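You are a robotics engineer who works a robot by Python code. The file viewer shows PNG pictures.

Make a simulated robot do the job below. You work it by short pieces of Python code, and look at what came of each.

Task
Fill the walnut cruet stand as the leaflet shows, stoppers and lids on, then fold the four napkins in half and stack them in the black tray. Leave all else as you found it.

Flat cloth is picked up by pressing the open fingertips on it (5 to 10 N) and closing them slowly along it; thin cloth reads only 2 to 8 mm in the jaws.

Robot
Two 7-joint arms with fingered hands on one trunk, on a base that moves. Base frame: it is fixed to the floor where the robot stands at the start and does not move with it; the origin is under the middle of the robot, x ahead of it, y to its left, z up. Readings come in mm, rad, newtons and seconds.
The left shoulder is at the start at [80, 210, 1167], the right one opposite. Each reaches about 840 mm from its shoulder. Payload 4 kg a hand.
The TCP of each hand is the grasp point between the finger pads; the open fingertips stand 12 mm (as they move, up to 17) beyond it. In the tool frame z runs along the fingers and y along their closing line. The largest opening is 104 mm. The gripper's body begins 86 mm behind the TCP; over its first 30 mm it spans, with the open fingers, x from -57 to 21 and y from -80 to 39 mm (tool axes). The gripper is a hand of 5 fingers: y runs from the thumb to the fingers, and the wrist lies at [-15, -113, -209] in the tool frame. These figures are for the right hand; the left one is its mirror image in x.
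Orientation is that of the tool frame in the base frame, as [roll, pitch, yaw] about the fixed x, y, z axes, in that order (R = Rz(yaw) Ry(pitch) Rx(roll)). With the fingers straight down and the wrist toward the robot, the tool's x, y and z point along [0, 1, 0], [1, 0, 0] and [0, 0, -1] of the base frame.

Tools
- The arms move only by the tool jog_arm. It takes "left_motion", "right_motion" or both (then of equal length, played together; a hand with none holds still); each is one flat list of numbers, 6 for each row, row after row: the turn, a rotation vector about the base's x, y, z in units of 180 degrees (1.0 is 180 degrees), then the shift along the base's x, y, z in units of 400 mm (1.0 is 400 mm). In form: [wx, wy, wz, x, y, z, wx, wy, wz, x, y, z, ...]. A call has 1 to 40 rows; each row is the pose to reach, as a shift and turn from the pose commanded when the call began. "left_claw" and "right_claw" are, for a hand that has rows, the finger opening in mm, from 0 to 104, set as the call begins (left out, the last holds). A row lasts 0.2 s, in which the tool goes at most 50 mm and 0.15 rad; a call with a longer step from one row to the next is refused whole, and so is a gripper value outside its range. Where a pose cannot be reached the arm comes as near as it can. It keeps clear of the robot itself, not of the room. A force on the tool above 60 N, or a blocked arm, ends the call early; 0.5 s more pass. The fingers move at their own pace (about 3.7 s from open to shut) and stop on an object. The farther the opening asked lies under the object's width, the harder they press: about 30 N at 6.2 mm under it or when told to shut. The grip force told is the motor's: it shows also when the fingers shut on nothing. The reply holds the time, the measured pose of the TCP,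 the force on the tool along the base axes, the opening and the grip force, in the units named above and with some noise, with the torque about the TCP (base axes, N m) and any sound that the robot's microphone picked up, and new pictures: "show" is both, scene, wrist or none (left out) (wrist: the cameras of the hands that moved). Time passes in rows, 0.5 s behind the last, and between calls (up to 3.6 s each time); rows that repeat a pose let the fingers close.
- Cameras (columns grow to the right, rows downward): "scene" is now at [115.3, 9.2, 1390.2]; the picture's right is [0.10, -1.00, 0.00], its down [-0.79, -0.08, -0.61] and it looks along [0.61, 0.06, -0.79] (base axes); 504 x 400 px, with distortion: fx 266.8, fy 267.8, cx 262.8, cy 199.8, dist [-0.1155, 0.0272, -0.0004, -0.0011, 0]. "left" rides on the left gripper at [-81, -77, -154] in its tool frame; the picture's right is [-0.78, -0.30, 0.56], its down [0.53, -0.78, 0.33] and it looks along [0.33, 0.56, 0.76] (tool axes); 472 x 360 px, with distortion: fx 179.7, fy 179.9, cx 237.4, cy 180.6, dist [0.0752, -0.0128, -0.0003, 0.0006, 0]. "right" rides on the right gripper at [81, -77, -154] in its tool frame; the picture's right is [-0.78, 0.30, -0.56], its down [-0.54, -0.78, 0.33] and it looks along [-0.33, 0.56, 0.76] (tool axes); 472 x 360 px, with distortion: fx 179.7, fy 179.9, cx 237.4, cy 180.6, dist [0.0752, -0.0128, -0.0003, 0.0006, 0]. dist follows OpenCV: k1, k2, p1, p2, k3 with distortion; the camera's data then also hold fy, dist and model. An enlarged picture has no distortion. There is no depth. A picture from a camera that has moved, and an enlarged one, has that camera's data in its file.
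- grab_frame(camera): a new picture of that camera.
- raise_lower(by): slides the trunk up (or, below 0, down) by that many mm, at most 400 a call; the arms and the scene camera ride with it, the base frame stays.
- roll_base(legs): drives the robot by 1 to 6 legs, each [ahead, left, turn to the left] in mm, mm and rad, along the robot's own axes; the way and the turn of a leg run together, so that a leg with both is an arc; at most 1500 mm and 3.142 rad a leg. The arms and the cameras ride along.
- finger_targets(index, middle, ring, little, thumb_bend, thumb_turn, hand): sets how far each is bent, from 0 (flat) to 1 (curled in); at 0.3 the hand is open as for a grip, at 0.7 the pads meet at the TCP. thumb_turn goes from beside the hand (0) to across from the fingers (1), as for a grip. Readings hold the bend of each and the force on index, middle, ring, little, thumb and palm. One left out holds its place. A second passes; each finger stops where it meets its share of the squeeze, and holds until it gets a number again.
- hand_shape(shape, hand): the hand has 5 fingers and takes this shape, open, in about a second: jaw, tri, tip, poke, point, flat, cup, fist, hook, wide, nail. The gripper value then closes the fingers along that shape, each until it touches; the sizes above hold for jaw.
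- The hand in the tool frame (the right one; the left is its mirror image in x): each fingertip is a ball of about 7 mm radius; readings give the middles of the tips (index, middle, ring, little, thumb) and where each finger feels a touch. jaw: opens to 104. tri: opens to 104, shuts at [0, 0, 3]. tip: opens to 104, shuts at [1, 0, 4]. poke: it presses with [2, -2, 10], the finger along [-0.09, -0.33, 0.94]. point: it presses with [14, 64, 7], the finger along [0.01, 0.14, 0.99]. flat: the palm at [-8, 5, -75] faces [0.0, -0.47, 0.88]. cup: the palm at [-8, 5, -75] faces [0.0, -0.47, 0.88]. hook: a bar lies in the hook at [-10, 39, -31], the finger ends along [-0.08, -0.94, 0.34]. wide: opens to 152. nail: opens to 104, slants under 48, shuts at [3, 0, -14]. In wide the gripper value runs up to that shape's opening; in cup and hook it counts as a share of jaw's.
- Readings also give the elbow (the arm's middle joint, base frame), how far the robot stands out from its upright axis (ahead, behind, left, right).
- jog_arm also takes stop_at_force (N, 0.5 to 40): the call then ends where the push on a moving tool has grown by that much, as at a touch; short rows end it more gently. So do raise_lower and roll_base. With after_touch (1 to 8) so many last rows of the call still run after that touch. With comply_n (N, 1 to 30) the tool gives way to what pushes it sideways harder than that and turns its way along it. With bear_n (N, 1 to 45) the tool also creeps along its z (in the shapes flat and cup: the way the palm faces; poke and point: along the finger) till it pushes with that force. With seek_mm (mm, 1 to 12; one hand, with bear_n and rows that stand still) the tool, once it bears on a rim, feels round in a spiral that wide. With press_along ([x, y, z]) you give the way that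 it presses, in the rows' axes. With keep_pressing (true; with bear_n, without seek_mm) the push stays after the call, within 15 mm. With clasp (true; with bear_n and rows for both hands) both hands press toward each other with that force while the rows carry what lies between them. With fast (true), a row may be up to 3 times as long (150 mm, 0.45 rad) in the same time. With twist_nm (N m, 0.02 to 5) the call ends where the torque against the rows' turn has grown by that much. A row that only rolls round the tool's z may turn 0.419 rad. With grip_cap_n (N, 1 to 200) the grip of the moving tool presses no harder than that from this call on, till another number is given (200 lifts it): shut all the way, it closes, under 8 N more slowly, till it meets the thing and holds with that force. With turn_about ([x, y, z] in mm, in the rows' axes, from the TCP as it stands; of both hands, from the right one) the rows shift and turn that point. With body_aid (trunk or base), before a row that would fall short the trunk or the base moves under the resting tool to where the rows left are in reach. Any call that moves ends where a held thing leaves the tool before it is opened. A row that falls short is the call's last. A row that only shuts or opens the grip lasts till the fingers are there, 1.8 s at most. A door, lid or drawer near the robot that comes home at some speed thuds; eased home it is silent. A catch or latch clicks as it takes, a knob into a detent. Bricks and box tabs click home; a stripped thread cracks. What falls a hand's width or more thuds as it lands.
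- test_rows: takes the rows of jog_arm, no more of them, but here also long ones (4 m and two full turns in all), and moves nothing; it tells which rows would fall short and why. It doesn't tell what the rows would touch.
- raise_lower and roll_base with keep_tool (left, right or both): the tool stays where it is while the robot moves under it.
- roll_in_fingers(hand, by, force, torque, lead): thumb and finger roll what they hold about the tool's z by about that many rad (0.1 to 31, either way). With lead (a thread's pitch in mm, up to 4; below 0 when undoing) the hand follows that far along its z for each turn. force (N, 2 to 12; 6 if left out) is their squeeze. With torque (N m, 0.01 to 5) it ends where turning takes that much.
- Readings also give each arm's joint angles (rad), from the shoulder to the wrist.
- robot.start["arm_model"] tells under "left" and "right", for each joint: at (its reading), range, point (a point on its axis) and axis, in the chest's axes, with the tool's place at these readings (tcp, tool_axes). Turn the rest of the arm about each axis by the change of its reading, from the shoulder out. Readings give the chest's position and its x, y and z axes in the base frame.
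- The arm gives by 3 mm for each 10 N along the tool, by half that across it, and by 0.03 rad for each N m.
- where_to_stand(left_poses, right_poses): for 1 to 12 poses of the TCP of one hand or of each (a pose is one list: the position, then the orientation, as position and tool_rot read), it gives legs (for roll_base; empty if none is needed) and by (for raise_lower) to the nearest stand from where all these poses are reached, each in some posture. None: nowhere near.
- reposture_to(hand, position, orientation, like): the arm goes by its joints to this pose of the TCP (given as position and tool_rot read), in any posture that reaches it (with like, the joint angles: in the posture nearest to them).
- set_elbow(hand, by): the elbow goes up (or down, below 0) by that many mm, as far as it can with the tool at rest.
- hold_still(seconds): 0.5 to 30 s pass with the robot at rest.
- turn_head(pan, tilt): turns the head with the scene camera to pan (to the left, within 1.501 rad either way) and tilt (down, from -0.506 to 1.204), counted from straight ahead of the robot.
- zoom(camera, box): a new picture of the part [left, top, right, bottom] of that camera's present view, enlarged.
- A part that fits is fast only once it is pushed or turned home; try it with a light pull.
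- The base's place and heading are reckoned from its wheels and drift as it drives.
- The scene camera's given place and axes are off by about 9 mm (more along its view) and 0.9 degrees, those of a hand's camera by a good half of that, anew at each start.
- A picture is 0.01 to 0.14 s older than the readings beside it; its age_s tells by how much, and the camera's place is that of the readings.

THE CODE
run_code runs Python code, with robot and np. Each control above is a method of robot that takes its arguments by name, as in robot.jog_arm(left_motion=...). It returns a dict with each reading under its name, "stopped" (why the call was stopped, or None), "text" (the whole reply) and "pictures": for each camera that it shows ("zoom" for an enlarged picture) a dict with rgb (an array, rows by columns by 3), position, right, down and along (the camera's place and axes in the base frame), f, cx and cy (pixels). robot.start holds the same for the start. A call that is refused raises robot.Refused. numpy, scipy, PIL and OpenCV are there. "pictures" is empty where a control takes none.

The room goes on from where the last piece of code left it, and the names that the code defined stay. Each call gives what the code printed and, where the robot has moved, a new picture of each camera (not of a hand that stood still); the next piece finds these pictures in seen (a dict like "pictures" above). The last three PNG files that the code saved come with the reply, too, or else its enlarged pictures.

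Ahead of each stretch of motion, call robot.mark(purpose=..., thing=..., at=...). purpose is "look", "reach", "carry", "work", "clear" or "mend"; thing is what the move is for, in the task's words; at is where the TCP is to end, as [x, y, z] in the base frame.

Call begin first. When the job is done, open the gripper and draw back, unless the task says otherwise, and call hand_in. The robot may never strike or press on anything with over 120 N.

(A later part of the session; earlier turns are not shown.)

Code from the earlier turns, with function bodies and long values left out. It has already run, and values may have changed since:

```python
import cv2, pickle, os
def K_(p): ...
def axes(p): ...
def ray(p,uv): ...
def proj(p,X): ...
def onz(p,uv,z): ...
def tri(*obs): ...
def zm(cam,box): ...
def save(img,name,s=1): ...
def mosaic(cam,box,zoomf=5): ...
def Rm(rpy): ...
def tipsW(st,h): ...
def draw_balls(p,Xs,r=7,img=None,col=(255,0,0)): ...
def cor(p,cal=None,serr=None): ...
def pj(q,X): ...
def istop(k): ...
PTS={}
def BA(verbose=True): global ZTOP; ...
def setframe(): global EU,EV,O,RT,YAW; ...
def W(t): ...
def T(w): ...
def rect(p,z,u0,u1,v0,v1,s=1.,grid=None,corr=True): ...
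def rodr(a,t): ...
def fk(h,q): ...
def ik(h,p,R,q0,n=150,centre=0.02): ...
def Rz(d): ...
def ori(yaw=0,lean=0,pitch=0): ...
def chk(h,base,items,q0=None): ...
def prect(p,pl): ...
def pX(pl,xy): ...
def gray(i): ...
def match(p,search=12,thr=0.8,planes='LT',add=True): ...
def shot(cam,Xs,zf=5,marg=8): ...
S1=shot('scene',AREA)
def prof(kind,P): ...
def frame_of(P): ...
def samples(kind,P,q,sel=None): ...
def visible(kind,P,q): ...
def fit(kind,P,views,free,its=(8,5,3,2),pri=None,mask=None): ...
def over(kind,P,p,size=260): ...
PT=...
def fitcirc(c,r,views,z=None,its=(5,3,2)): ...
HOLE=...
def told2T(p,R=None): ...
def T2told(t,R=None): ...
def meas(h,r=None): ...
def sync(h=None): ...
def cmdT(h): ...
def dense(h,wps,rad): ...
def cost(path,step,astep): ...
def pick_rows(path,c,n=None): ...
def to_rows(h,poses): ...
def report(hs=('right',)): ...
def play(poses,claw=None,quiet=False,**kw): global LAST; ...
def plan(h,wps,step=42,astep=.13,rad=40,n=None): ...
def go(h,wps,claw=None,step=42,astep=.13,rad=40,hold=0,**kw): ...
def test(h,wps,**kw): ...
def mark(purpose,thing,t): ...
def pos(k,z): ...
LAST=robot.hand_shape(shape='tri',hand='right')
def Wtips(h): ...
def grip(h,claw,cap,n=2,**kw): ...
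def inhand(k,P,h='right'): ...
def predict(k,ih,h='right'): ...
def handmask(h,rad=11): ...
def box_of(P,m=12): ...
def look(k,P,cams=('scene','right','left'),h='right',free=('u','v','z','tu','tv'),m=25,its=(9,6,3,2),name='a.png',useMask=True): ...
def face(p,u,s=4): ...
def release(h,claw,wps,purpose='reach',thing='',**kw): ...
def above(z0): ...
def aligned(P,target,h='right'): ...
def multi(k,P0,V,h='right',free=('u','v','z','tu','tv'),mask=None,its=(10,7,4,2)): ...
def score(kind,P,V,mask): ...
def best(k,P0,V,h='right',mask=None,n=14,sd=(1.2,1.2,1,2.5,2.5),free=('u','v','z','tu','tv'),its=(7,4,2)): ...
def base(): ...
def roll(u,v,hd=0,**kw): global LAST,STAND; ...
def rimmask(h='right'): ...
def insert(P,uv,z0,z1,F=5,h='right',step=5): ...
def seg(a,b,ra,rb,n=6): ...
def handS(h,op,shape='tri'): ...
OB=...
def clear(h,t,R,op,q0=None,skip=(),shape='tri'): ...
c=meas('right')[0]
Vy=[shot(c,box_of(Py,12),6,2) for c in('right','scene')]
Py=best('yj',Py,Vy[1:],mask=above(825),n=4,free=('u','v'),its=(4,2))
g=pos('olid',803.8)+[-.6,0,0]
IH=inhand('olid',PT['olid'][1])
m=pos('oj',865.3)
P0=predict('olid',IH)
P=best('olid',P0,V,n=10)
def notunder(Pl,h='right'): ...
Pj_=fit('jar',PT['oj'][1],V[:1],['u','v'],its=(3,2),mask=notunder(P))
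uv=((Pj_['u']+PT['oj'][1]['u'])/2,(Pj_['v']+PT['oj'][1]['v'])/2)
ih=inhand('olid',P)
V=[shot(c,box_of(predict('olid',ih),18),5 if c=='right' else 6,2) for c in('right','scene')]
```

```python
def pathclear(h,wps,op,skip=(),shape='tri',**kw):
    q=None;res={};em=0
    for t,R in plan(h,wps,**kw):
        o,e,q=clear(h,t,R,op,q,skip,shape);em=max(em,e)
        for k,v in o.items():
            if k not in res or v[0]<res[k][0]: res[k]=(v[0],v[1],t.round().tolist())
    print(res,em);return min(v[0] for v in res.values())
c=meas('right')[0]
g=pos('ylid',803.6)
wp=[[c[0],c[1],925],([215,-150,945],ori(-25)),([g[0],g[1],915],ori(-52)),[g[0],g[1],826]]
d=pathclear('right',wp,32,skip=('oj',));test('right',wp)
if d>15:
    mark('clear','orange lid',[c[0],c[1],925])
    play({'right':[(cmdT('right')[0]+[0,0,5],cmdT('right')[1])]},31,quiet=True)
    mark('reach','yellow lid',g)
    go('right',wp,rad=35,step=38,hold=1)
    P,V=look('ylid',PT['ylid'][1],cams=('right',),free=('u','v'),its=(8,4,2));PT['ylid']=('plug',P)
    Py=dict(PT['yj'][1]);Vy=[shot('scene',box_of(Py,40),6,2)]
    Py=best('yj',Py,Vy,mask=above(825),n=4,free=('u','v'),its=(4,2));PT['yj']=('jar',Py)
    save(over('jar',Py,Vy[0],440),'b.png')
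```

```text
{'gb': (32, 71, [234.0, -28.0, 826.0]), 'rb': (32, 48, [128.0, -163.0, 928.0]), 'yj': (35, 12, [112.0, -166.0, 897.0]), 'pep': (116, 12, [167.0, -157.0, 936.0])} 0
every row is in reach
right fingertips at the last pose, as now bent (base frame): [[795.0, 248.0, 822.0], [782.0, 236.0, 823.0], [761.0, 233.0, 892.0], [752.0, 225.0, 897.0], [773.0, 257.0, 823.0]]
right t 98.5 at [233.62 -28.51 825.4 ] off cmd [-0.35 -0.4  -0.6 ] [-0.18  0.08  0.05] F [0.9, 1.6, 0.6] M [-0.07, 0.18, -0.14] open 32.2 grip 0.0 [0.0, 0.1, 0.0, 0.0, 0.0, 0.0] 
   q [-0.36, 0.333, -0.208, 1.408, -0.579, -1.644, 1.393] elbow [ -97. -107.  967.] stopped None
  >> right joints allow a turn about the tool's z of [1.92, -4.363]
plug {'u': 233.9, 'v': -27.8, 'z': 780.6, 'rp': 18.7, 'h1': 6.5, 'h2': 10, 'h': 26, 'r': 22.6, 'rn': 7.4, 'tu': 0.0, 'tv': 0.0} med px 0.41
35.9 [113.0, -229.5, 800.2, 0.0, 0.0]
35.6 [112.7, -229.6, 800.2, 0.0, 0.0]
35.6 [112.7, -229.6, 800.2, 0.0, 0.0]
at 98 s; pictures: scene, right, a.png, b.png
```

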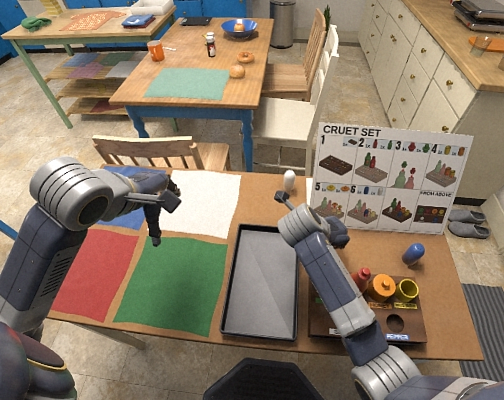

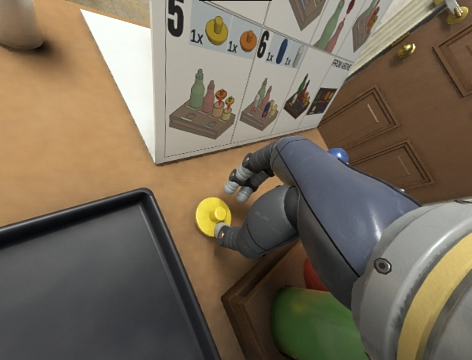

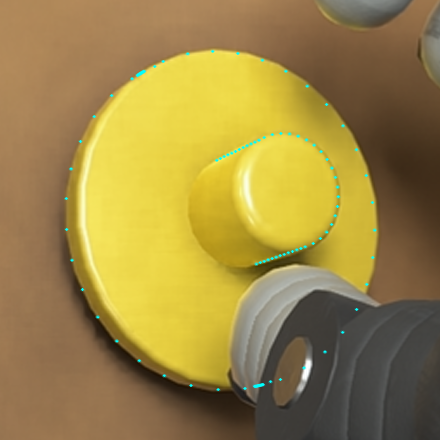

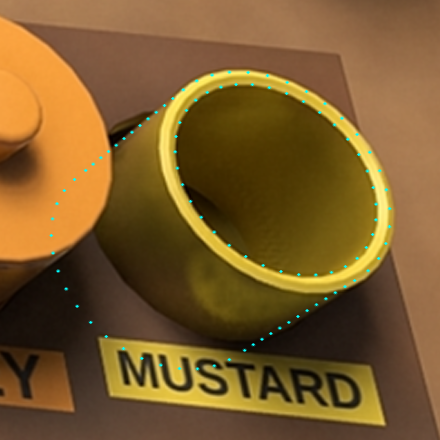

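```python
sync('right')
g=pos('ylid',803.8)-ori(-52)[:,1]*.6
go('right',[(g,ori(-52))],step=12,quiet=True)
grip('right',0,12)
IH=inhand('ylid',PT['ylid'][1]);print(IH)
m=pos('yj',859.3)
wp=[[g[0],g[1],915],([220,-170,940],ori(-25)),([m[0]-1,m[1],925],ori(0)),[m[0]-1,m[1],890]]
d=pathclear('right',wp,10,skip=('yj',))
if d>15:
    mark('carry','yellow lid',m+[0,0,17])
    go('right',wp,rad=35,step=38,hold=1)
    P0=predict('ylid',IH);V=[shot(c,box_of(P0,22),5 if c=='right' else 6,2) for c in('right','scene')]
    P=best('ylid',P0,V,n=10);print(inhand('ylid',P))
    Pj_=fit('jar',PT['yj'][1],V,['u','v'],its=(4,2),mask=notunder(P))
    save(np.hstack([over('plug',P,p,520) for p in V]),'a.png');save(np.hstack([over('jar',Pj_,p,520) for p in V]),'b.png')
```

```text
right t 101.4 at [233.63 -27.19 803.8 ] off cmd [0.09 0.18 0.  ] [ 0.26 -0.3  -0.35] F [-0.6, 0.9, 2.3] M [0.08, 0.18, -0.11] open 4.7 grip 11.9 [6.5, 6.8, 0.0, 0.1, 12.6, 0.0] 
   q [-0.363, 0.318, -0.206, 1.356, -0.578, -1.585, 1.445] elbow [-101. -108.  965.] stopped None
  >> left_mean force [-0.26, -1.19, -1.03]
  >> right_mean force [0.0, 1.4, 2.36]
  >> right_touch [[6.6, 4.8, 3.0], [-4.7, 6.4, 4.3], None, None, [-1.2, -8.1, 3.2]]
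  >> right joints allow a turn about the tool's z of [1.92, -4.363]
[[9.7, 7.9, 4.5], [-9.6, 9.9, 3.7], [-25.7, -7.4, -62.2], [-36.7, -7.3, -68.3], [0.3, -12.1, 1.7]]
(array([-0.34,  0.69, 23.2 ]), array([ 0.01, -0.  , -1.  ]))
{'gb': (32, 71, [234.0, -27.0, 826.0]), 'rb': (62, 46, [234.0, -27.0, 826.0]), 'oj': (24, 0, [112.0, -230.0, 890.0]), 'pep': (88, 13, [112.0, -230.0, 890.0])} 0
right t 104.7 at [ 111.71 -229.22  890.7 ] off cmd [-0.28  0.3   0.7 ] [ 0.29  0.09 -0.16] F [0.0, 0.9, 1.3] M [-0.14, 0.04, -0.07] open 4.6 grip 11.8 [7.6, 6.5, 0.0, 0.1, 12.3, 0.0] 
   q [0.342, -0.148, 0.229, 2.124, 0.367, -1.421, -0.506] elbow [-230. -106.  963.] stopped None
  >> right_touch [[6.4, 4.9, 3.5], [-5.4, 6.2, 4.0], None, None, [-0.2, -7.9, 3.0]]
  >> right joints allow a turn about the tool's z of [1.571, -1.047]
34.1 [113.2, -230.9, 865.7, -1.6, -1.8]
31.8 [113.0, -230.6, 864.7, 0.7, -0.3]
31.2 [112.8, -230.3, 864.5, 2.0, 0.9]
(array([-1.84,  1.54, 25.02]), array([ 0.03, -0.03, -1.  ]))
jar {'u': 112.3, 'v': -229.2, 'z': 800.2, 'r': 22.6, 'h': 59.1, 'ri': 19.7, 'tu': 0.0, 'tv': 0.0} med px 0.65
at 105 s; pictures: scene, right, a.png, b.png
```

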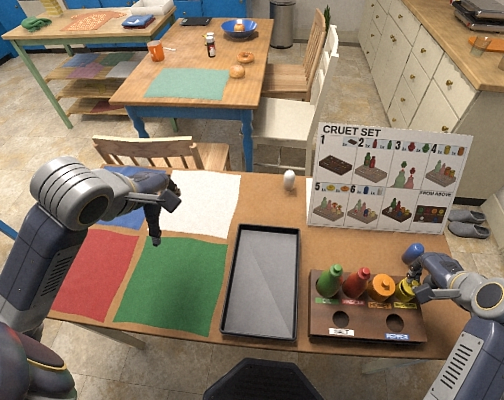

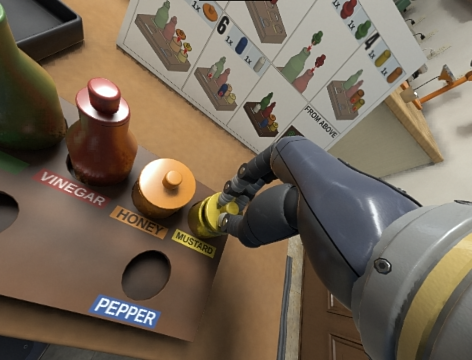

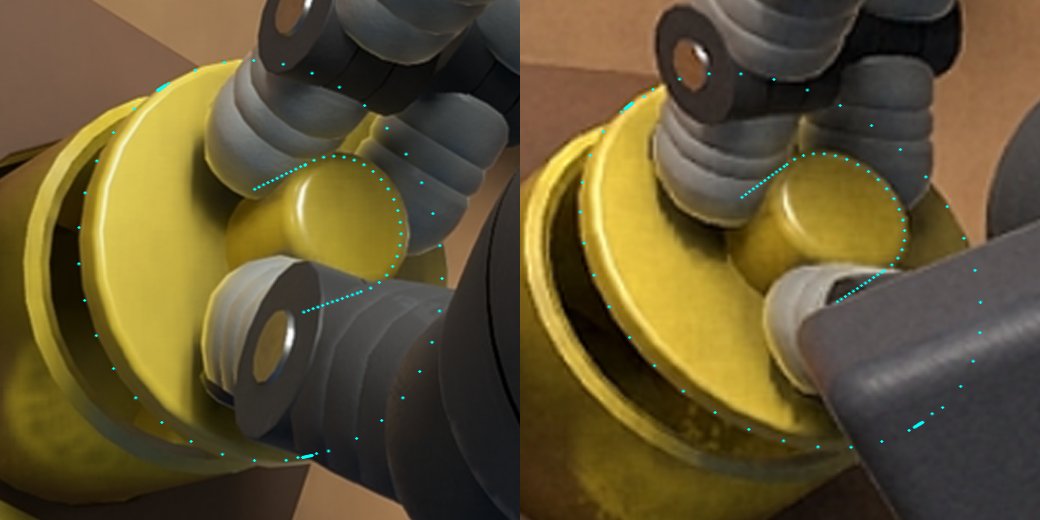

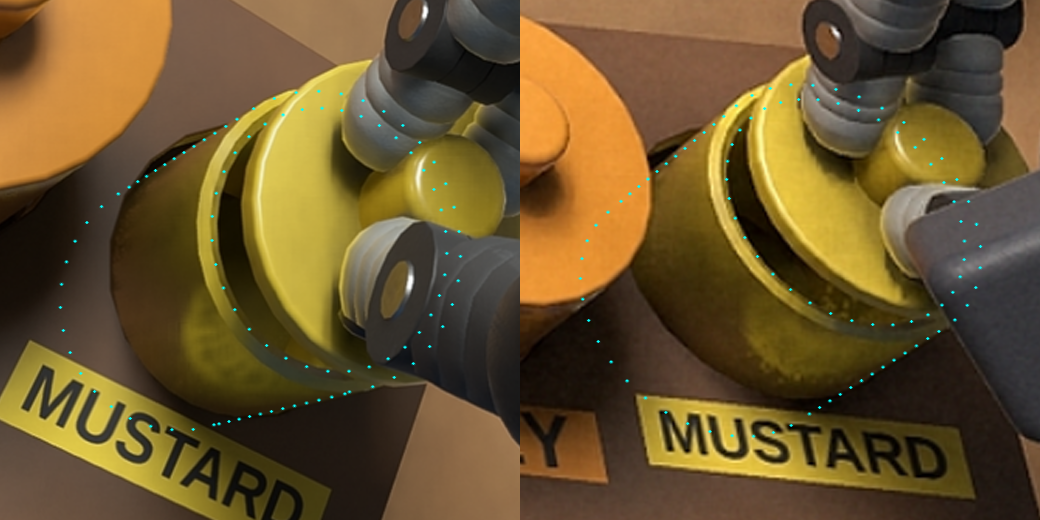

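```python
Q=dict(P);Q.update(z=866.8,u=112.6,v=-230.2)
Q=best('ylid',Q,V,n=6,free=('u','v','tu','tv'),sd=(.5,.5,0,1,1),its=(4,2))
ih=inhand('ylid',Q);uv=(112.6,-229.4)
mark('work','yellow lid',[uv[0],uv[1],876])
insert(Q,uv,861.5,859.3-6.5-7,F=12,step=3)
print(predict('ylid',ih),LAST['right_fingertips'])
V=[shot(c,box_of(predict('ylid',ih),18),5 if c=='right' else 6,2) for c in('right','scene')];save(V[0]['rgb'],'b.png',1.2);save(V[1]['rgb'],'c.png',1.5)
```

```text
34.3 [113.1, -231.0, 866.8, -3.0, -2.7]
34.2 [113.2, -231.0, 866.8, -3.2, -2.8]
34.1 [113.2, -231.0, 866.8, -3.1, -2.9]
right t 107.2 at [ 113.65 -229.13  876.5 ] off cmd [1.07 0.08 7.4 ] [-0.01 -0.31  0.07] F [-0.8, 0.9, 5.2] M [0.06, 0.11, -0.17] open 4.6 grip 11.6 [9.1, 4.6, 0.1, 0.1, 10.9, 0.0] 
   q [0.349, -0.112, 0.239, 2.056, 0.386, -1.452, -0.513] elbow [-221. -108.  960.] stopped stopped in row 10 (right hand): the force on the tool changed by as much as was asked; the commanded pose now lies on the row's line, as far along as the tool got
  >> right_touch [[5.5, 6.1, 6.0], [-6.0, 6.1, 4.3], None, None, [0.2, -8.3, 2.9]]
  >> right joints allow a turn about the tool's z of [1.571, -1.047]
  >> stopped in row 10 (right hand) the force on the tool changed by as much as was asked; the commanded pose now lies on the row's line, as far along as the tool got
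{'u': np.float64(114.12297458540118), 'v': np.float64(-229.73854857889722), 'z': np.float64(852.5069564472177), 'rp': 18.7, 'h1': 6.5, 'h2': 10, 'h': 26, 'r': 22.64723166902499, 'rn': 7.4, 'tu': np.float64(-0.2863512716606068), 'tv': np.float64(-0.412006702749375)} [[8.8, 6.5, 4.0], [-9.2, 9.2, 2.7], [-25.6, -3.7, -65.1], [-36.8, -5.6, -71.3], [1.5, -13.2, 2.9]]
at 107 s; pictures: scene, right, b.png, c.png
```

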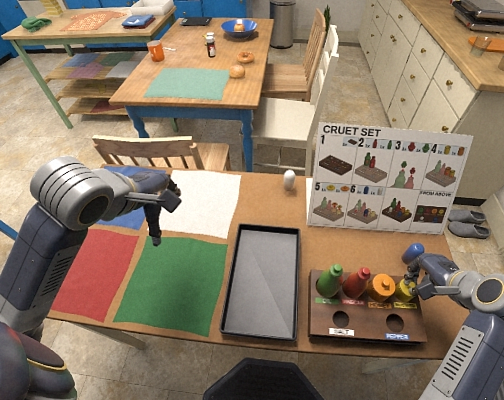

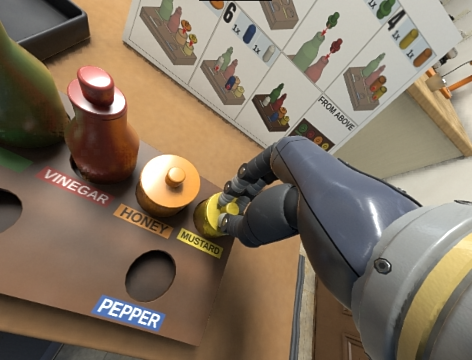

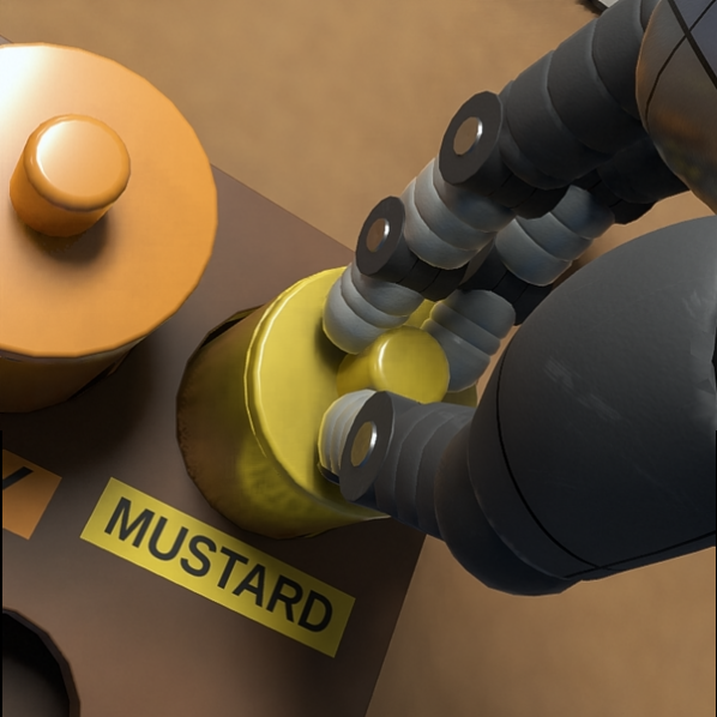

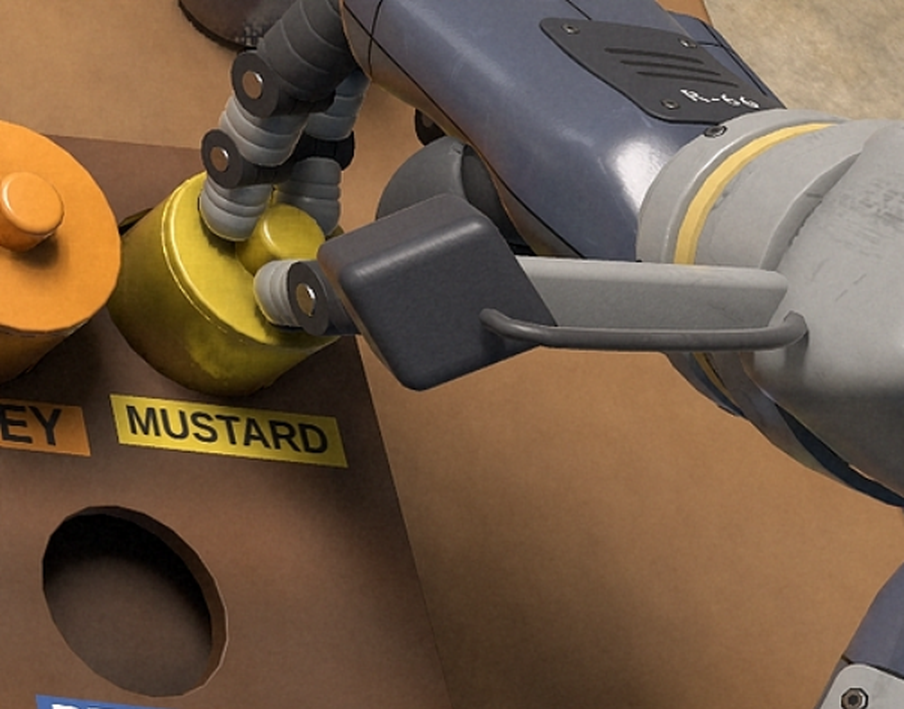

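```python
for y in(0,-15,15): print(y,*clear('right',np.array([38.3,-198,853.5]),ori(y),54,skip=('pep',))[:2])
c=meas('right')[0];g=pos('pep',833.5)
wp=[[c[0],c[1],915],([g[0],g[1],905],ori()),[g[0],g[1],868]]
print(clear('right',g,ori(),62,skip=('pep',))[:2])
mark('clear','yellow lid',[c[0],c[1],915])
play({'right':[(cmdT('right')[0]+[0,0,2],cmdT('right')[1])]},31,quiet=True)
mark('reach','blue pepper shaker',g)
go('right',wp,claw=62,rad=25,step=30,hold=1)
P,V=look('pep',PT['pep'][1],cams=('right','scene'),free=('u','v'),its=(6,3,2));PT['pep']=('shaker',P)
```

```text
0 {'gb': (115, 5), 'rb': (57, 4), 'oj': (5, 3), 'yj': (10, 14)} 0.0
-15 {'gb': (126, 5), 'rb': (67, 4), 'oj': (10, 3), 'yj': (9, 14)} 0.0
15 {'gb': (104, 5), 'rb': (49, 4), 'oj': (4, 3), 'yj': (16, 14)} 0.0
({'gb': (137, 78), 'rb': (84, 78), 'oj': (89, 78), 'yj': (50, 53)}, np.float64(0.0))
right t 110.0 at [ 227.82 -285.65  866.8 ] off cmd [-0.72 -0.36 -1.2 ] [0.4  0.49 0.02] F [-0.9, 0.3, 1.8] M [0.03, 0.07, 0.02] open 62.8 grip 0.1 [0.0, 0.0, 0.1, 0.1, 0.0, 0.0] 
   q [0.347, 0.262, 0.232, 1.646, 0.29, -1.365, -0.567] elbow [-115. -147.  962.] stopped None
  >> right joints allow a turn about the tool's z of [3.491, -2.967]
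shaker {'u': 228.6, 'v': -285.7, 'z': 780.6, 'r': 19.6, 'h1': 59.3, 'h': 73.5, 'rn': 10.5, 'tu': 0.0, 'tv': 0.0} med px 0.55
at 110 s; pictures: scene, right, a.png
```

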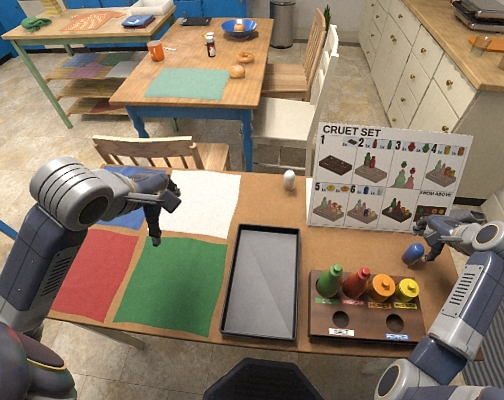

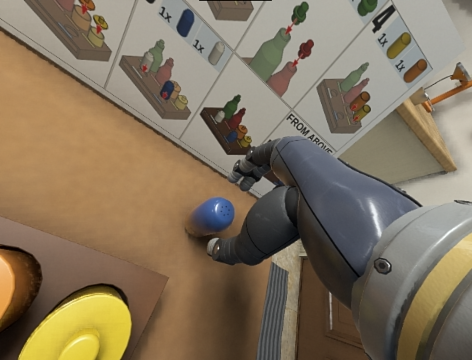

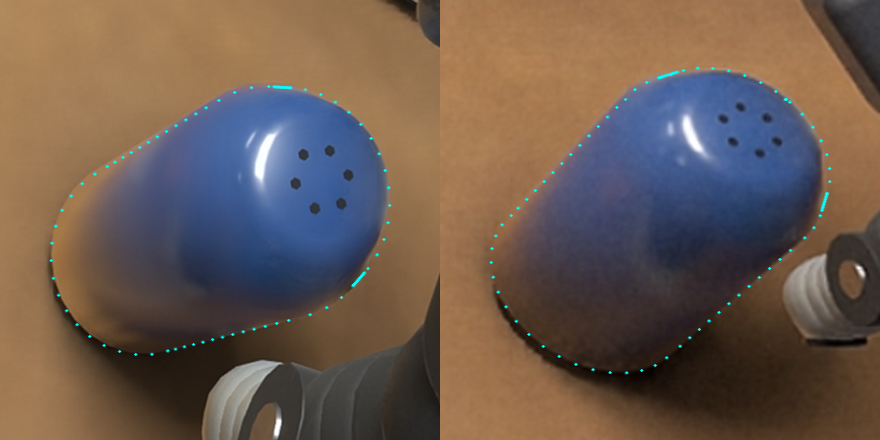

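```python
sync('right')
g=pos('pep',834)+[-.7,0,0]
go('right',[(g,ori())],step=15,quiet=True)
grip('right',28,14)
IH=inhand('pep',PT['pep'][1]);print(IH)
for y in(-60,-40,-25,30,45,60,75): print(y,*clear('right',np.array([38.3,-198,854]),ori(y),52,skip=('pep',)))
```

```text
right t 112.7 at [ 227.88 -285.86  833.9 ] off cmd [-0.03 -0.15 -0.1 ] [-0.11  0.02 -0.04] F [-1.0, 2.2, 1.1] M [-0.23, -0.16, -0.21] open 33.5 grip 14.0 [5.9, 5.3, 0.0, 0.0, 11.3, 0.1] 
   q [0.342, 0.215, 0.232, 1.581, 0.305, -1.244, -0.6] elbow [-129. -142.  959.] stopped None
  >> left_mean force [0.63, 1.4, -0.36]
  >> right_mean force [-0.22, 2.01, 1.47]
  >> right_touch [[7.3, 19.2, 4.3], [-7.1, 18.6, 3.0], None, None, [0.3, -20.0, 3.2]]
  >> right joints allow a turn about the tool's z of [3.491, -2.793]
[[9.2, 23.1, 4.3], [-8.5, 22.6, 3.3], [-24.2, -7.1, -63.3], [-35.8, -8.1, -69.0], [0.5, -24.3, 2.5]]
(array([ 0.25,  0.75, 53.3 ]), array([-0., -0., -1.]))
-60 {'gb': (64, 78), 'rb': (66, 78), 'oj': (40, 0), 'yj': (16, 2)} 0.0 [ 0.43 -0.51 -0.39  2.19 -0.71 -1.32  0.97]
-40 {'gb': (86, 78), 'rb': (85, 0), 'oj': (26, 2), 'yj': (10, 2)} 0.0 [ 0.26 -0.6  -0.12  2.24 -0.42 -1.1   0.61]
-25 {'gb': (111, 78), 'rb': (74, 3), 'oj': (17, 3), 'yj': (11, 2)} 0.0 [ 0.3  -0.63  0.    2.26 -0.1  -0.99  0.16]
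30 {'gb': (97, 5), 'rb': (45, 5), 'oj': (5, 15), 'yj': (21, 41)} 0.0 [-0.09 -0.42  0.69  2.1   0.82 -1.41 -1.02]
45 {'gb': (93, 5), 'rb': (44, 5), 'oj': (5, 15), 'yj': (21, 41)} 0.0 [-0.53 -0.47  1.02  2.02  0.99 -1.47 -1.13]
60 {'gb': (93, 5), 'rb': (44, 17), 'oj': (10, 15), 'yj': (27, 41)} 0.0 [-0.59 -0.27  1.19  1.93  0.92 -1.77 -1.42]
75 {'gb': (93, 17), 'rb': (45, 17), 'oj': (17, 41), 'yj': (33, 45)} 29.6 [ 0.69  0.02  0.06  1.85  0.66 -1.98 -1.78]
at 113 s; pictures: scene, right
```

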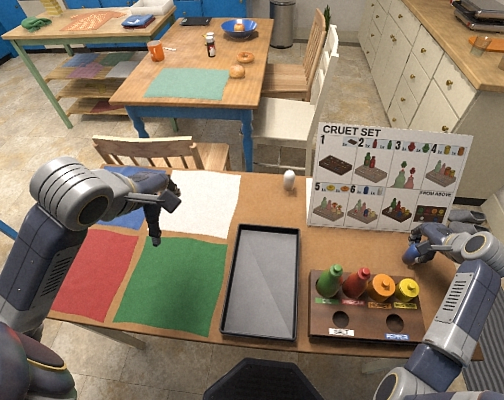

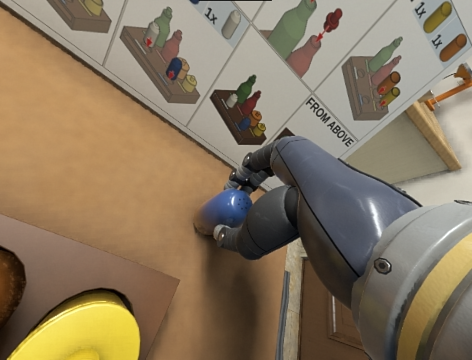

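```python
h_=HOLE['pep'];c=cmdT('right')[0]
wp=[[c[0],c[1]-2,902],([45,-300,902],ori(-15)),([h_[0]-.3,h_[1],900],ori(-22)),[h_[0]-.3,h_[1],888]]
test('right',wp);d=pathclear('right',wp,36,skip=('pep',))
mark('carry','blue pepper shaker',[h_[0],h_[1],854])
go('right',wp,rad=45,step=36,hold=1)
P0=predict('pep',IH);V=[shot(c,box_of(P0,25),5 if c=='right' else 6,2) for c in('right','scene')]
P=best('pep',P0,V,n=8,sd=(.8,.8,.5,1,1),its=(6,3,2));print(inhand('pep',P),h_)
save(np.hstack([over('shaker',P,p,480) for p in V]),'a.png')
R6=shot('right',[(0,0,825),(0,-270,825),(150,0,825),(100,-270,825)],4);match(R6,add=False,planes='T')
S6=shot('scene',[(0,0,825),(0,-270,825),(150,0,825),(100,-270,825)],5);match(S6,add=False,planes='T')
```

```text
every row is in reach
right fingertips at the last pose, as now bent (base frame): [[640.0, 54.0, 884.0], [636.0, 36.0, 885.0], [603.0, 27.0, 951.0], [600.0, 17.0, 957.0], [591.0, 55.0, 885.0]]
{'gb': (132, 1, [38.0, -198.0, 888.0]), 'rb': (75, 0, [38.0, -198.0, 888.0]), 'oj': (26, 0, [38.0, -198.0, 888.0]), 'yj': (31, 12, [38.0, -198.0, 888.0])} 0
right t 115.3 at [  37.85 -197.26  888.7 ] off cmd [-0.08  0.73  0.7 ] [-0.08  0.26 -0.27] F [0.2, 0.5, 2.0] M [-0.09, 0.14, 0.09] open 32.4 grip 14.4 [6.0, 5.9, 0.1, 0.0, 12.3, 0.0] 
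   q [0.354, -0.593, 0.003, 2.363, -0.023, -1.127, 0.035] elbow [-346.  -67. 1019.] stopped None
  >> right_touch [[7.0, 19.5, 4.5], [-6.8, 18.2, 3.3], None, None, [-0.8, -19.5, 3.1]]
  >> right joints allow a turn about the tool's z of [0.0, -1.396]
24.4 [38.1, -197.8, 834.1, 1.5, 2.6]
21.8 [38.0, -197.2, 836.7, -0.8, 0.5]
21.7 [38.1, -197.7, 835.1, -0.5, 1.1]
(array([-0.24,  0.61, 54.64]), array([-0.01,  0.05, -1.  ])) [  38.23 -197.99   21.45]
right [('T', 9, array([0.91, 0.03], dtype=float32))]
scene [('T', 8, array([0.4 , 0.07], dtype=float32))]
at 115 s; pictures: scene, right, a.png
```

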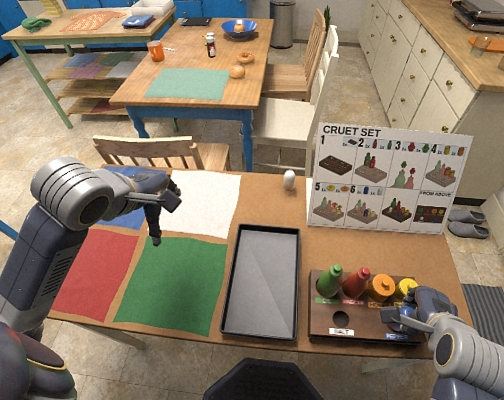

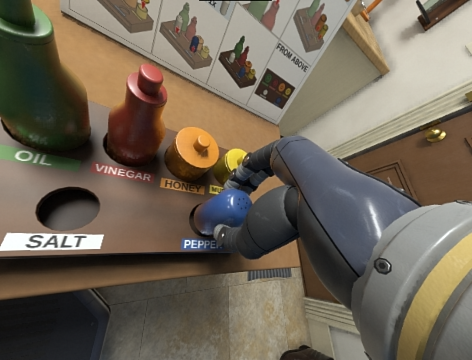

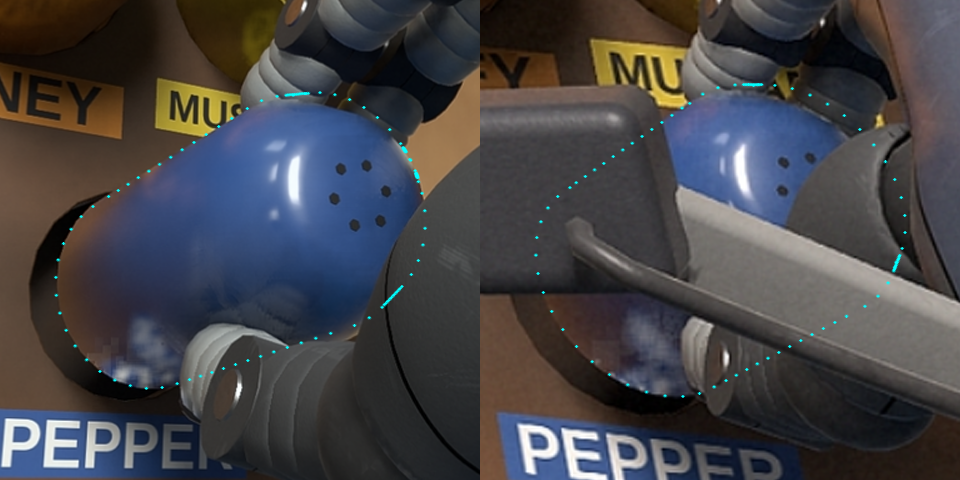

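```python
P.update(u=38.1,v=-197.6,z=835.3,tu=0,tv=0);ih=inhand('pep',P)
insert(P,(38.2,-198.6),830,796)
print(predict('pep',ih))
```

```text
right t 117.9 at [  38.33 -198.65  853.5 ] off cmd [0.3  0.33 4.8 ] [-0.27  0.09 -0.27] F [0.0, 1.3, 2.3] M [-0.11, 0.07, -0.14] open 33.5 grip 13.9 [7.5, 6.2, 0.0, 0.1, 13.0, 0.0] 
   q [0.353, -0.627, 0.007, 2.255, -0.019, -0.981, 0.033] elbow [-352.  -64. 1026.] stopped stopped in row 10 (right hand): the force on the tool changed by as much as was asked; the commanded pose now lies on the row's line, as far along as the tool got
  >> right_touch [[7.0, 19.4, 4.2], [-6.5, 18.8, 2.5], None, None, [0.3, -19.6, 2.8]]
  >> right joints allow a turn about the tool's z of [0.0, -1.571]
  >> stopped in row 10 (right hand) the force on the tool changed by as much as was asked; the commanded pose now lies on the row's line, as far along as the tool got
{'u': np.float64(38.73423720314726), 'v': np.float64(-199.17707110977375), 'z': np.float64(800.1024171965863), 'r': 19.625374642889604, 'h1': 59.29781888028949, 'h': 73.5, 'rn': 10.5, 'tu': np.float64(-0.19290347592984422), 'tv': np.float64(-0.16865076452711636)}
at 118 s; pictures: scene, right
```

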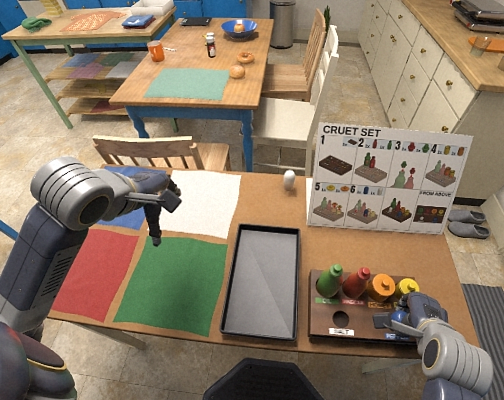

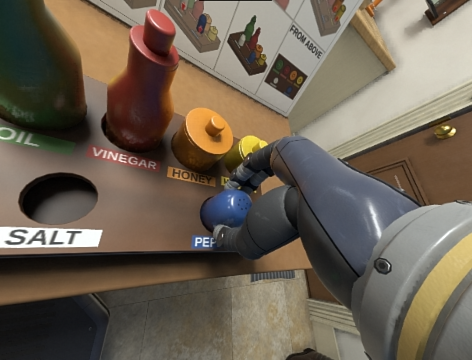

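```python
OB['pep']=[(38.3,-198.5,20,800,874)]
Lp=np.array([T(PTS[n]) for n in PTS if n.startswith('L_')]);c0=Lp.mean(0);nL=np.linalg.svd(Lp-c0)[2][2];nL*=-np.sign(nL[0]);print(c0,nL)
def onleaf(p,uv):
    o,d=ray(cor(p),uv);o=T(o);d=d@RT;return o+d*((c0-o)@nL)/(d@nL)
LC=np.array([onleaf(S1,uv) for uv in((485,555),(431,104),(1060,81))]);print(LC)
def leafd(C,r):
    a,b=LC[0]-LC[1],LC[2]-LC[1];la,lb=np.linalg.norm(a),np.linalg.norm(b);a/=la;b/=lb;d=C-LC[1]
    s,t_=np.clip(d@a,0,la),np.clip(d@b,0,lb);e=np.linalg.norm(d-np.outer(s,a)-np.outer(t_,b),axis=1)-r-3;return int(e.min()),int(e.argmin())
def handC(h,t,R,op,shape='tri'):
    S=handS(h,op,shape);return t+S[:,:3]@R.T,S[:,3]
b,_=base()
for yaw in(0,-20,-40,-60,-80):
    for lean in(0,15,30):
        R=ori(yaw,lean);g=pos('salt',834);w=g+R@[15,-113,-209]
        o,e,q=clear('left',np.array([38.5,-70,854]),R,48)
        print(yaw,lean,'wrist',w.round(),'reach',round(np.linalg.norm(w-(b+[78,209,0]))),'leaf',leafd(*handC('left',g,R,58)),'| hole',o['gb'],o['rb'],o['pep'],e)
```

```text
[ 397.41 -172.19  926.87] [-0.87 -0.01  0.5 ]
[[ 313.33    6.2   784.54]
 [ 463.39    7.65 1044.18]
 [ 467.42 -412.52 1043.75]]
0 0 wrist [ 345.   84. 1043.] reach 597 leaf (23, 78) | hole (4, 16) (11, 4) (94, 0) 0.0
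0 15 wrist [ 345.   30. 1040.] reach 619 leaf (1, 72) | hole (9, 16) (6, 4) (84, 8) 0.0
0 30 wrist [ 345.  -22. 1022.] reach 648 leaf (-27, 72) | hole (13, 14) (2, 5) (66, 11) 0.0
-20 0 wrist [ 357.  122. 1043.] reach 595 leaf (45, 78) | hole (6, 41) (10, 5) (81, 4) 0.0
-20 15 wrist [ 339.   71. 1040.] reach 597 leaf (20, 64) | hole (15, 41) (10, 4) (71, 7) 0.0
-20 30 wrist [ 321.   22. 1022.] reach 608 leaf (-6, 64) | hole (19, 12) (10, 16) (56, 9) 0.0
-40 0 wrist [ 382.  153. 1043.] reach 609 leaf (54, 61) | hole (0, 41) (10, 17) (68, 4) 0.0
-40 15 wrist [ 346.  112. 1040.] reach 590 leaf (28, 62) | hole (16, 41) (12, 15) (58, 5) 0.0
-40 30 wrist [ 313.   72. 1022.] reach 581 leaf (6, 62) | hole (28, 12) (15, 15) (49, 7) 0.0
-60 0 wrist [ 415.  175. 1043.] reach 636 leaf (51, 60) | hole (6, 43) (15, 38) (58, 5) 0.0
-60 15 wrist [ 368.  147. 1040.] reach 599 leaf (29, 60) | hole (23, 41) (20, 14) (51, 5) 0.0
-60 30 wrist [ 323.  121. 1022.] reach 573 leaf (11, 60) | hole (39, 12) (21, 12) (46, 5) 0.0
-80 0 wrist [ 454.  183. 1043.] reach 670 leaf (46, 60) | hole (12, 46) (6, 39) (55, 5) 0.0
-80 15 wrist [ 400.  174. 1040.] reach 623 leaf (28, 60) | hole (30, 47) (19, 41) (53, 5) 0.0
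-80 30 wrist [ 349.  165. 1022.] reach 585 leaf (15, 60) | hole (44, 48) (29, 12) (52, 5) 0.0
at 118 s; pictures: none, as the robot has not moved
```

```python
c=meas('right')[0]
mark('clear','blue pepper shaker',[110,-240,1045])
play({'right':[(cmdT('right')[0]+[0,0,1],cmdT('right')[1])]},50,quiet=True)
go('right',[[c[0],c[1],925],([110,-240,1045],ori(10))],rad=30)
mark('reach','white salt shaker',meas('left')[0]-[0,0,60])
LAST=robot.raise_lower(by=-60);sync();print(base(),meas('left')[0],meas('right')[0])
Rp=ori(-40,15);g=pos('salt',834)
test('left',[([g[0]-25,g[1]+20,915],Rp),[g[0],g[1],875],g])
test('left',[([38.5,-70,900],ori(-65,15)),[38.5,-70,854]])
S7=shot('scene',[(-35,780,780),(-35,-300,780),(512,780,780),(512,-300,1040)],4);match(S7,add=False)
save(S7['rgb'],'a.png',.75)
```

```text
right t 121.5 at [ 110.16 -240.31 1044.2 ] off cmd [ 0.16 -0.31 -0.8 ] [0.11 0.04 0.16] F [-0.9, -0.8, 2.4] M [0.06, -0.03, -0.12] open 49.6 grip 0.0 [0.1, 0.0, 0.0, 0.0, 0.1, 0.0] 
   q [1.168, 0.49, -0.524, 2.244, 0.782, -2.007, -0.23] elbow [-132. -251.  984.] stopped None
  >> right joints allow a turn about the tool's z of [0.698, -3.316]
(array([-250.1 ,   78.97, 1197.3 ]), np.float64(-0.039756664220100324)) [152.63 318.7  967.  ] [ 109.69 -240.74  984.9 ]
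every row is in reach
left fingertips at the last pose, as now bent (base frame): [[1033.0, 349.0, 830.0], [1042.0, 363.0, 833.0], [1051.0, 375.0, 841.0], [1053.0, 385.0, 863.0], [935.0, 413.0, 832.0]]
every row is in reach
left fingertips at the last pose, as now bent (base frame): [[623.0, 125.0, 850.0], [637.0, 134.0, 853.0], [650.0, 142.0, 861.0], [657.0, 150.0, 883.0], [561.0, 225.0, 852.0]]
scene [('L', 37, array([5.06, 2.78], dtype=float32)), ('T', 13, array([0.64, 0.24], dtype=float32))]
at 123 s; pictures: scene, right, left, a.png
```

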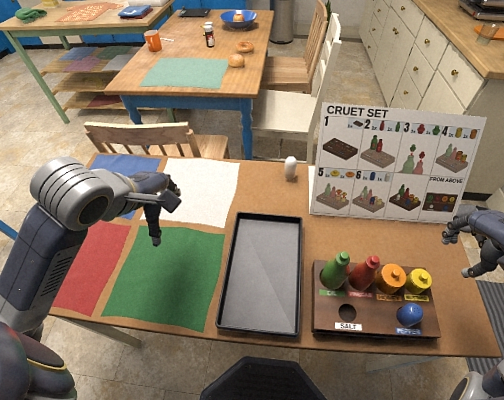

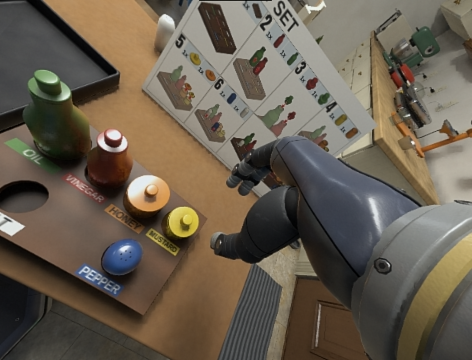

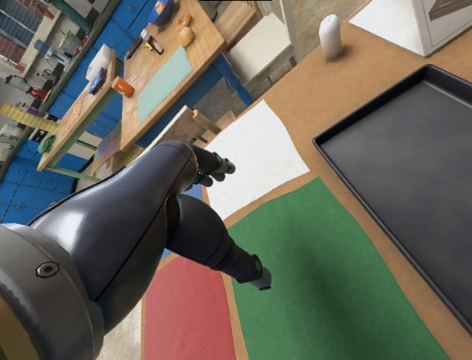

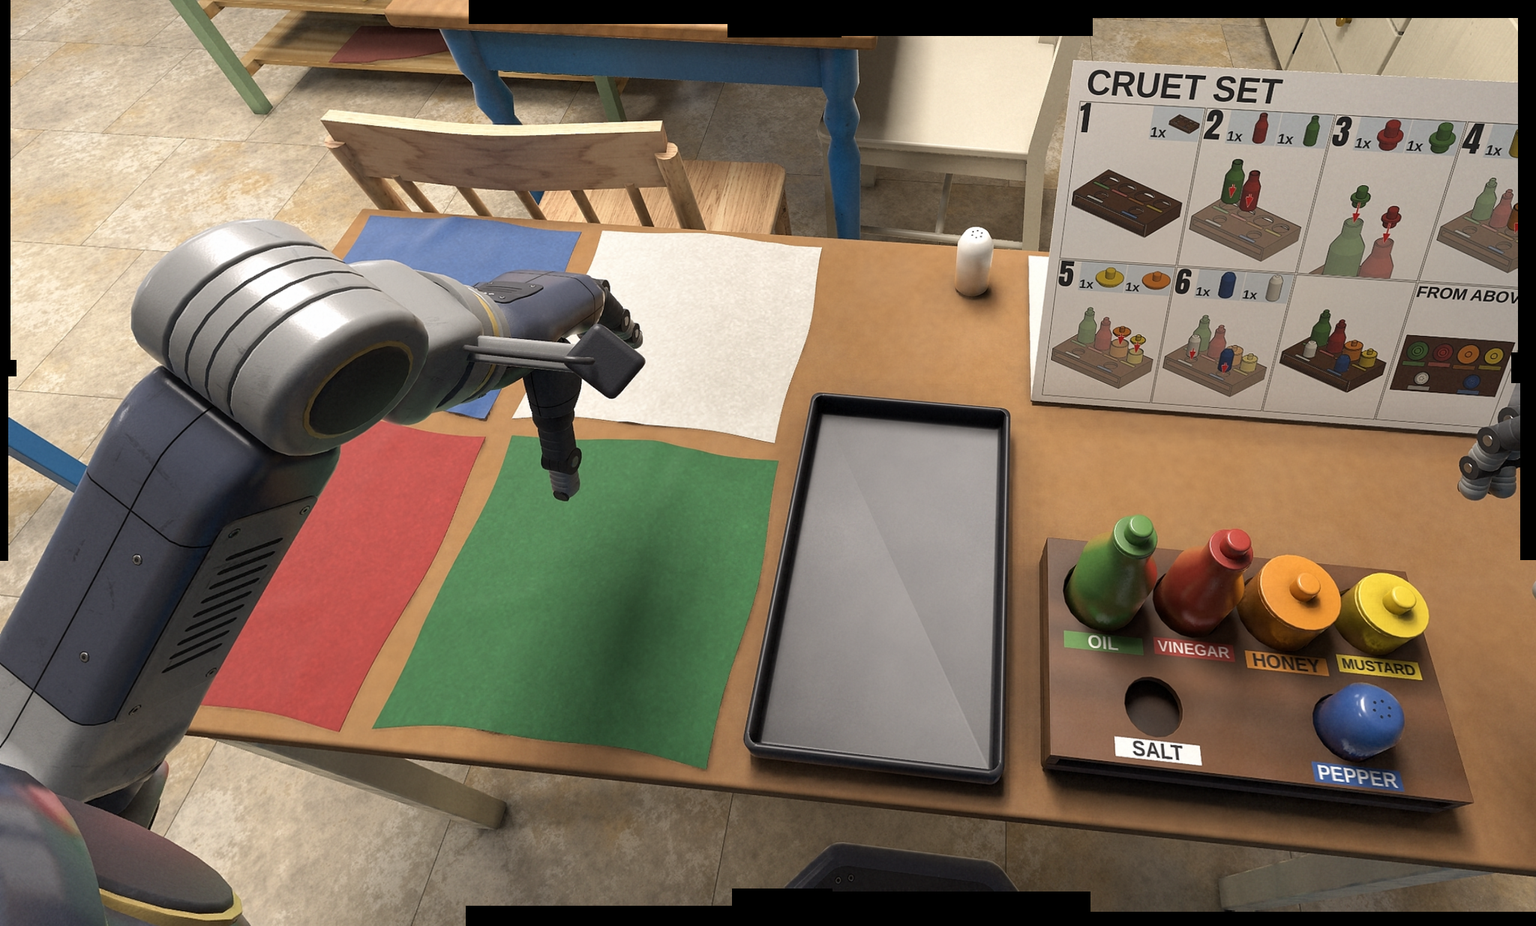

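```python
mark('reach','white salt shaker',g)
LAST=robot.hand_shape(shape='tri',hand='left')
go('left',[([g[0]-20,g[1]+15,920],Rp),[g[0],g[1],874]],claw=58,rad=35,hold=1);print(LAST['left_fingertips'])
P,V=look('salt',PT['salt'][1],cams=('left',),h='left',free=('u','v'),its=(8,4,2))
print(PT['salt'][1]);PT['salt']=('shaker',P)
L7=shot('left',[(313,7,785),(460,7,1040),(400,-200,920),(313,-150,785)],4);match(L7,add=False,planes='L')
```

```text
left t 127.3 at [457.31  68.68 874.7 ] off cmd [-1.13 -0.65  0.7 ] [-0.06  0.08 -0.03] F [-0.7, 0.3, -1.6] M [-0.14, -0.13, -0.06] open 56.4 grip 0.2 [0.1, 0.0, 0.0, 0.0, 0.0, 0.1] 
   q [-0.028, 1.213, -1.138, 0.653, 0.815, -0.862, -0.096] elbow [ 107.  299. 1084.] stopped None
  >> left joints allow a turn about the tool's z of [0.524, -1.222]
[[-8.6, 36.2, 4.0], [8.7, 35.8, 3.7], [24.8, -7.1, -54.6], [35.4, -8.6, -61.9], [0.0, -36.5, 2.6]]
shaker {'u': 459.5, 'v': 69.9, 'z': 780.6, 'r': 17.9, 'h1': 59.0, 'h': 74.7, 'rn': 9.7, 'tu': 0.0, 'tv': 0.0} med px 0.33
{'u': 458.4445155753681, 'v': 69.33039567421451, 'z': 780.6, 'r': 17.903204954617628, 'h1': 59.025860278384705, 'h': 74.66405387570599, 'rn': 9.667081251288357, 'tu': 0.0, 'tv': 0.0}
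left [('L', 5, array([2.69, 0.09], dtype=float32))]
at 127 s; pictures: scene, left, a.png
```

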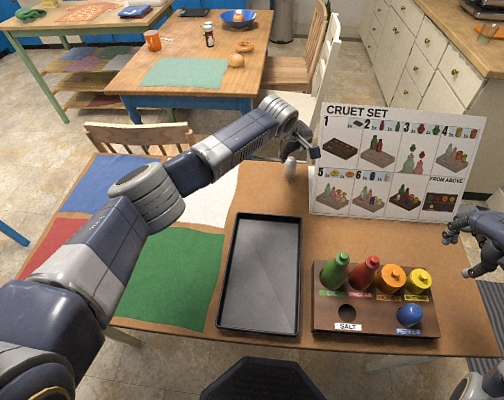

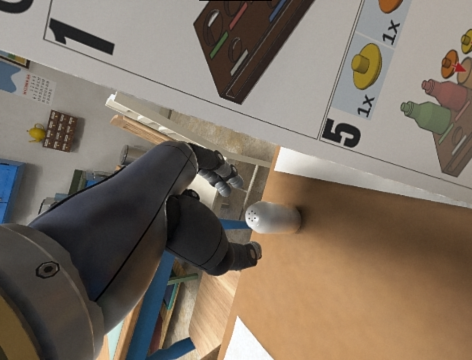

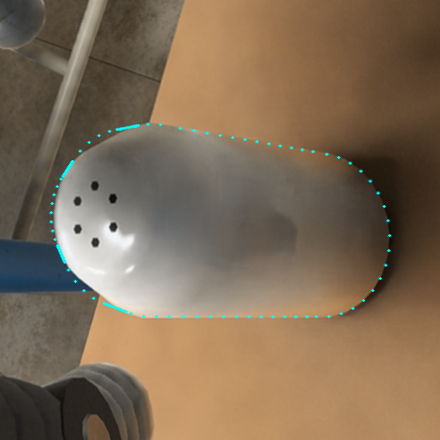

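```python
PT['salt'][1].update(u=459.1,v=69.7)
sync('left')
g=pos('salt',830.8)-Rp@[0,.6,3.5]
go('left',[(g,Rp)],step=15,quiet=True)
grip('left',24,14)
IH=inhand('salt',PT['salt'][1],'left');print(IH)
h_=HOLE['salt'];Rq=ori(-65,15);e_=np.array([h_[0],h_[1]-.4,835])-Rq@IH[0]
wp=[[g[0]-5,g[1]+5,900],([200,115,920],ori(-45,15)),([36,60,910],Rq),[e_[0]-2,e_[1],903],e_]
test('left',wp);d=pathclear('left',wp,32);print(min(leafd(*handC('left',t,R,32))[0] for t,R in plan('left',wp)))
if d>10 and LAST['left_grasp_force']>8:
    mark('carry','white salt shaker',e_-[0,0,35])
    go('left',wp,rad=50,step=40,hold=1)
    P0=predict('salt',IH,'left');V=[shot(c,box_of(P0,25),5 if c=='left' else 6,2) for c in('left','scene','right')]
    P=best('salt',P0,V,h='left',n=8,sd=(.8,.8,.5,1,1),its=(6,3,2));print(inhand('salt',P,'left'),h_)
    save(np.hstack([over('shaker',P,p,440) for p in V]),'a.png')
    for c in('left','scene','right'): match(shot(c,[(0,0,825),(0,-270,825),(150,0,825),(100,-270,825)],4),add=False,planes='T')
```

```text
left t 130.1 at [458.63  69.27 833.9 ] off cmd [ 0.57 -0.12 -0.28] [-0.06  0.08 -0.03] F [1.0, 1.2, 1.3] M [-0.1, 0.19, 0.05] open 31.0 grip 13.9 [6.0, 5.2, 0.0, 0.0, 11.3, 0.0] 
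   q [-0.065, 1.173, -1.168, 0.552, 0.841, -0.756, -0.12] elbow [ 102.  290. 1074.] stopped None
  >> left_mean force [0.69, 1.33, 1.3]
  >> left_touch [[-8.4, 17.4, 4.5], [7.3, 17.1, 2.9], None, None, [0.5, -17.7, 3.4]]
  >> right_mean force [-0.8, 1.11, 2.62]
  >> left joints allow a turn about the tool's z of [0.349, -1.047]
[[-8.5, 22.3, 4.2], [9.2, 21.0, 3.1], [24.8, -6.6, -62.9], [36.1, -6.7, -68.2], [-0.7, -22.0, 2.2]]
(array([-13.09,   0.11,  51.67]), array([ 0.26, -0.  , -0.97]))
every row is in reach
left fingertips at the last pose, as now bent (base frame): [[601.0, 154.0, 881.0], [614.0, 164.0, 887.0], [597.0, 186.0, 955.0], [605.0, 191.0, 963.0], [582.0, 194.0, 886.0]]
{'gb': (28, 41, [36.0, -41.0, 905.0]), 'rb': (28, 41, [38.0, -71.0, 888.0]), 'oj': (62, 13, [38.0, -71.0, 888.0]), 'yj': (119, 3, [38.0, -71.0, 888.0]), 'pep': (68, 3, [38.0, -71.0, 888.0])} 0
14
left t 134.2 at [ 37.63 -70.7  887.5 ] off cmd [-0.15  0.05 -0.8 ] [ 0.07 -0.1   0.05] F [-0.7, 0.2, -1.4] M [0.0, -0.01, 0.0] open 30.9 grip 14.2 [6.2, 5.1, 0.0, 0.0, 11.3, 0.0] 
   q [-0.12, 0.824, -1.454, 1.901, 0.276, -1.508, 0.565] elbow [ 47. 282. 991.] stopped None
  >> left_touch [[-8.4, 18.1, 4.1], [7.3, 16.5, 2.8], None, None, [-0.2, -16.4, 3.6]]
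  >> left joints allow a turn about the tool's z of [3.316, -0.873]
11.5 [38.9, -71.2, 835.9, 1.0, -3.1]
11.4 [38.4, -71.0, 836.3, 1.0, -3.1]
10.7 [38.7, -71.1, 835.7, 1.1, -2.7]
(array([-12.53,   0.99,  50.04]), array([ 0.21, -0.01, -0.98])) [ 38.49 -70.15  19.55]
left [('T', 9, array([1.5 , 0.35], dtype=float32))]
scene [('T', 6, array([0.44, 0.18], dtype=float32))]
right [('T', 7, array([ 0.  , -0.02], dtype=float32))]
at 134 s; pictures: scene, left, a.png
```

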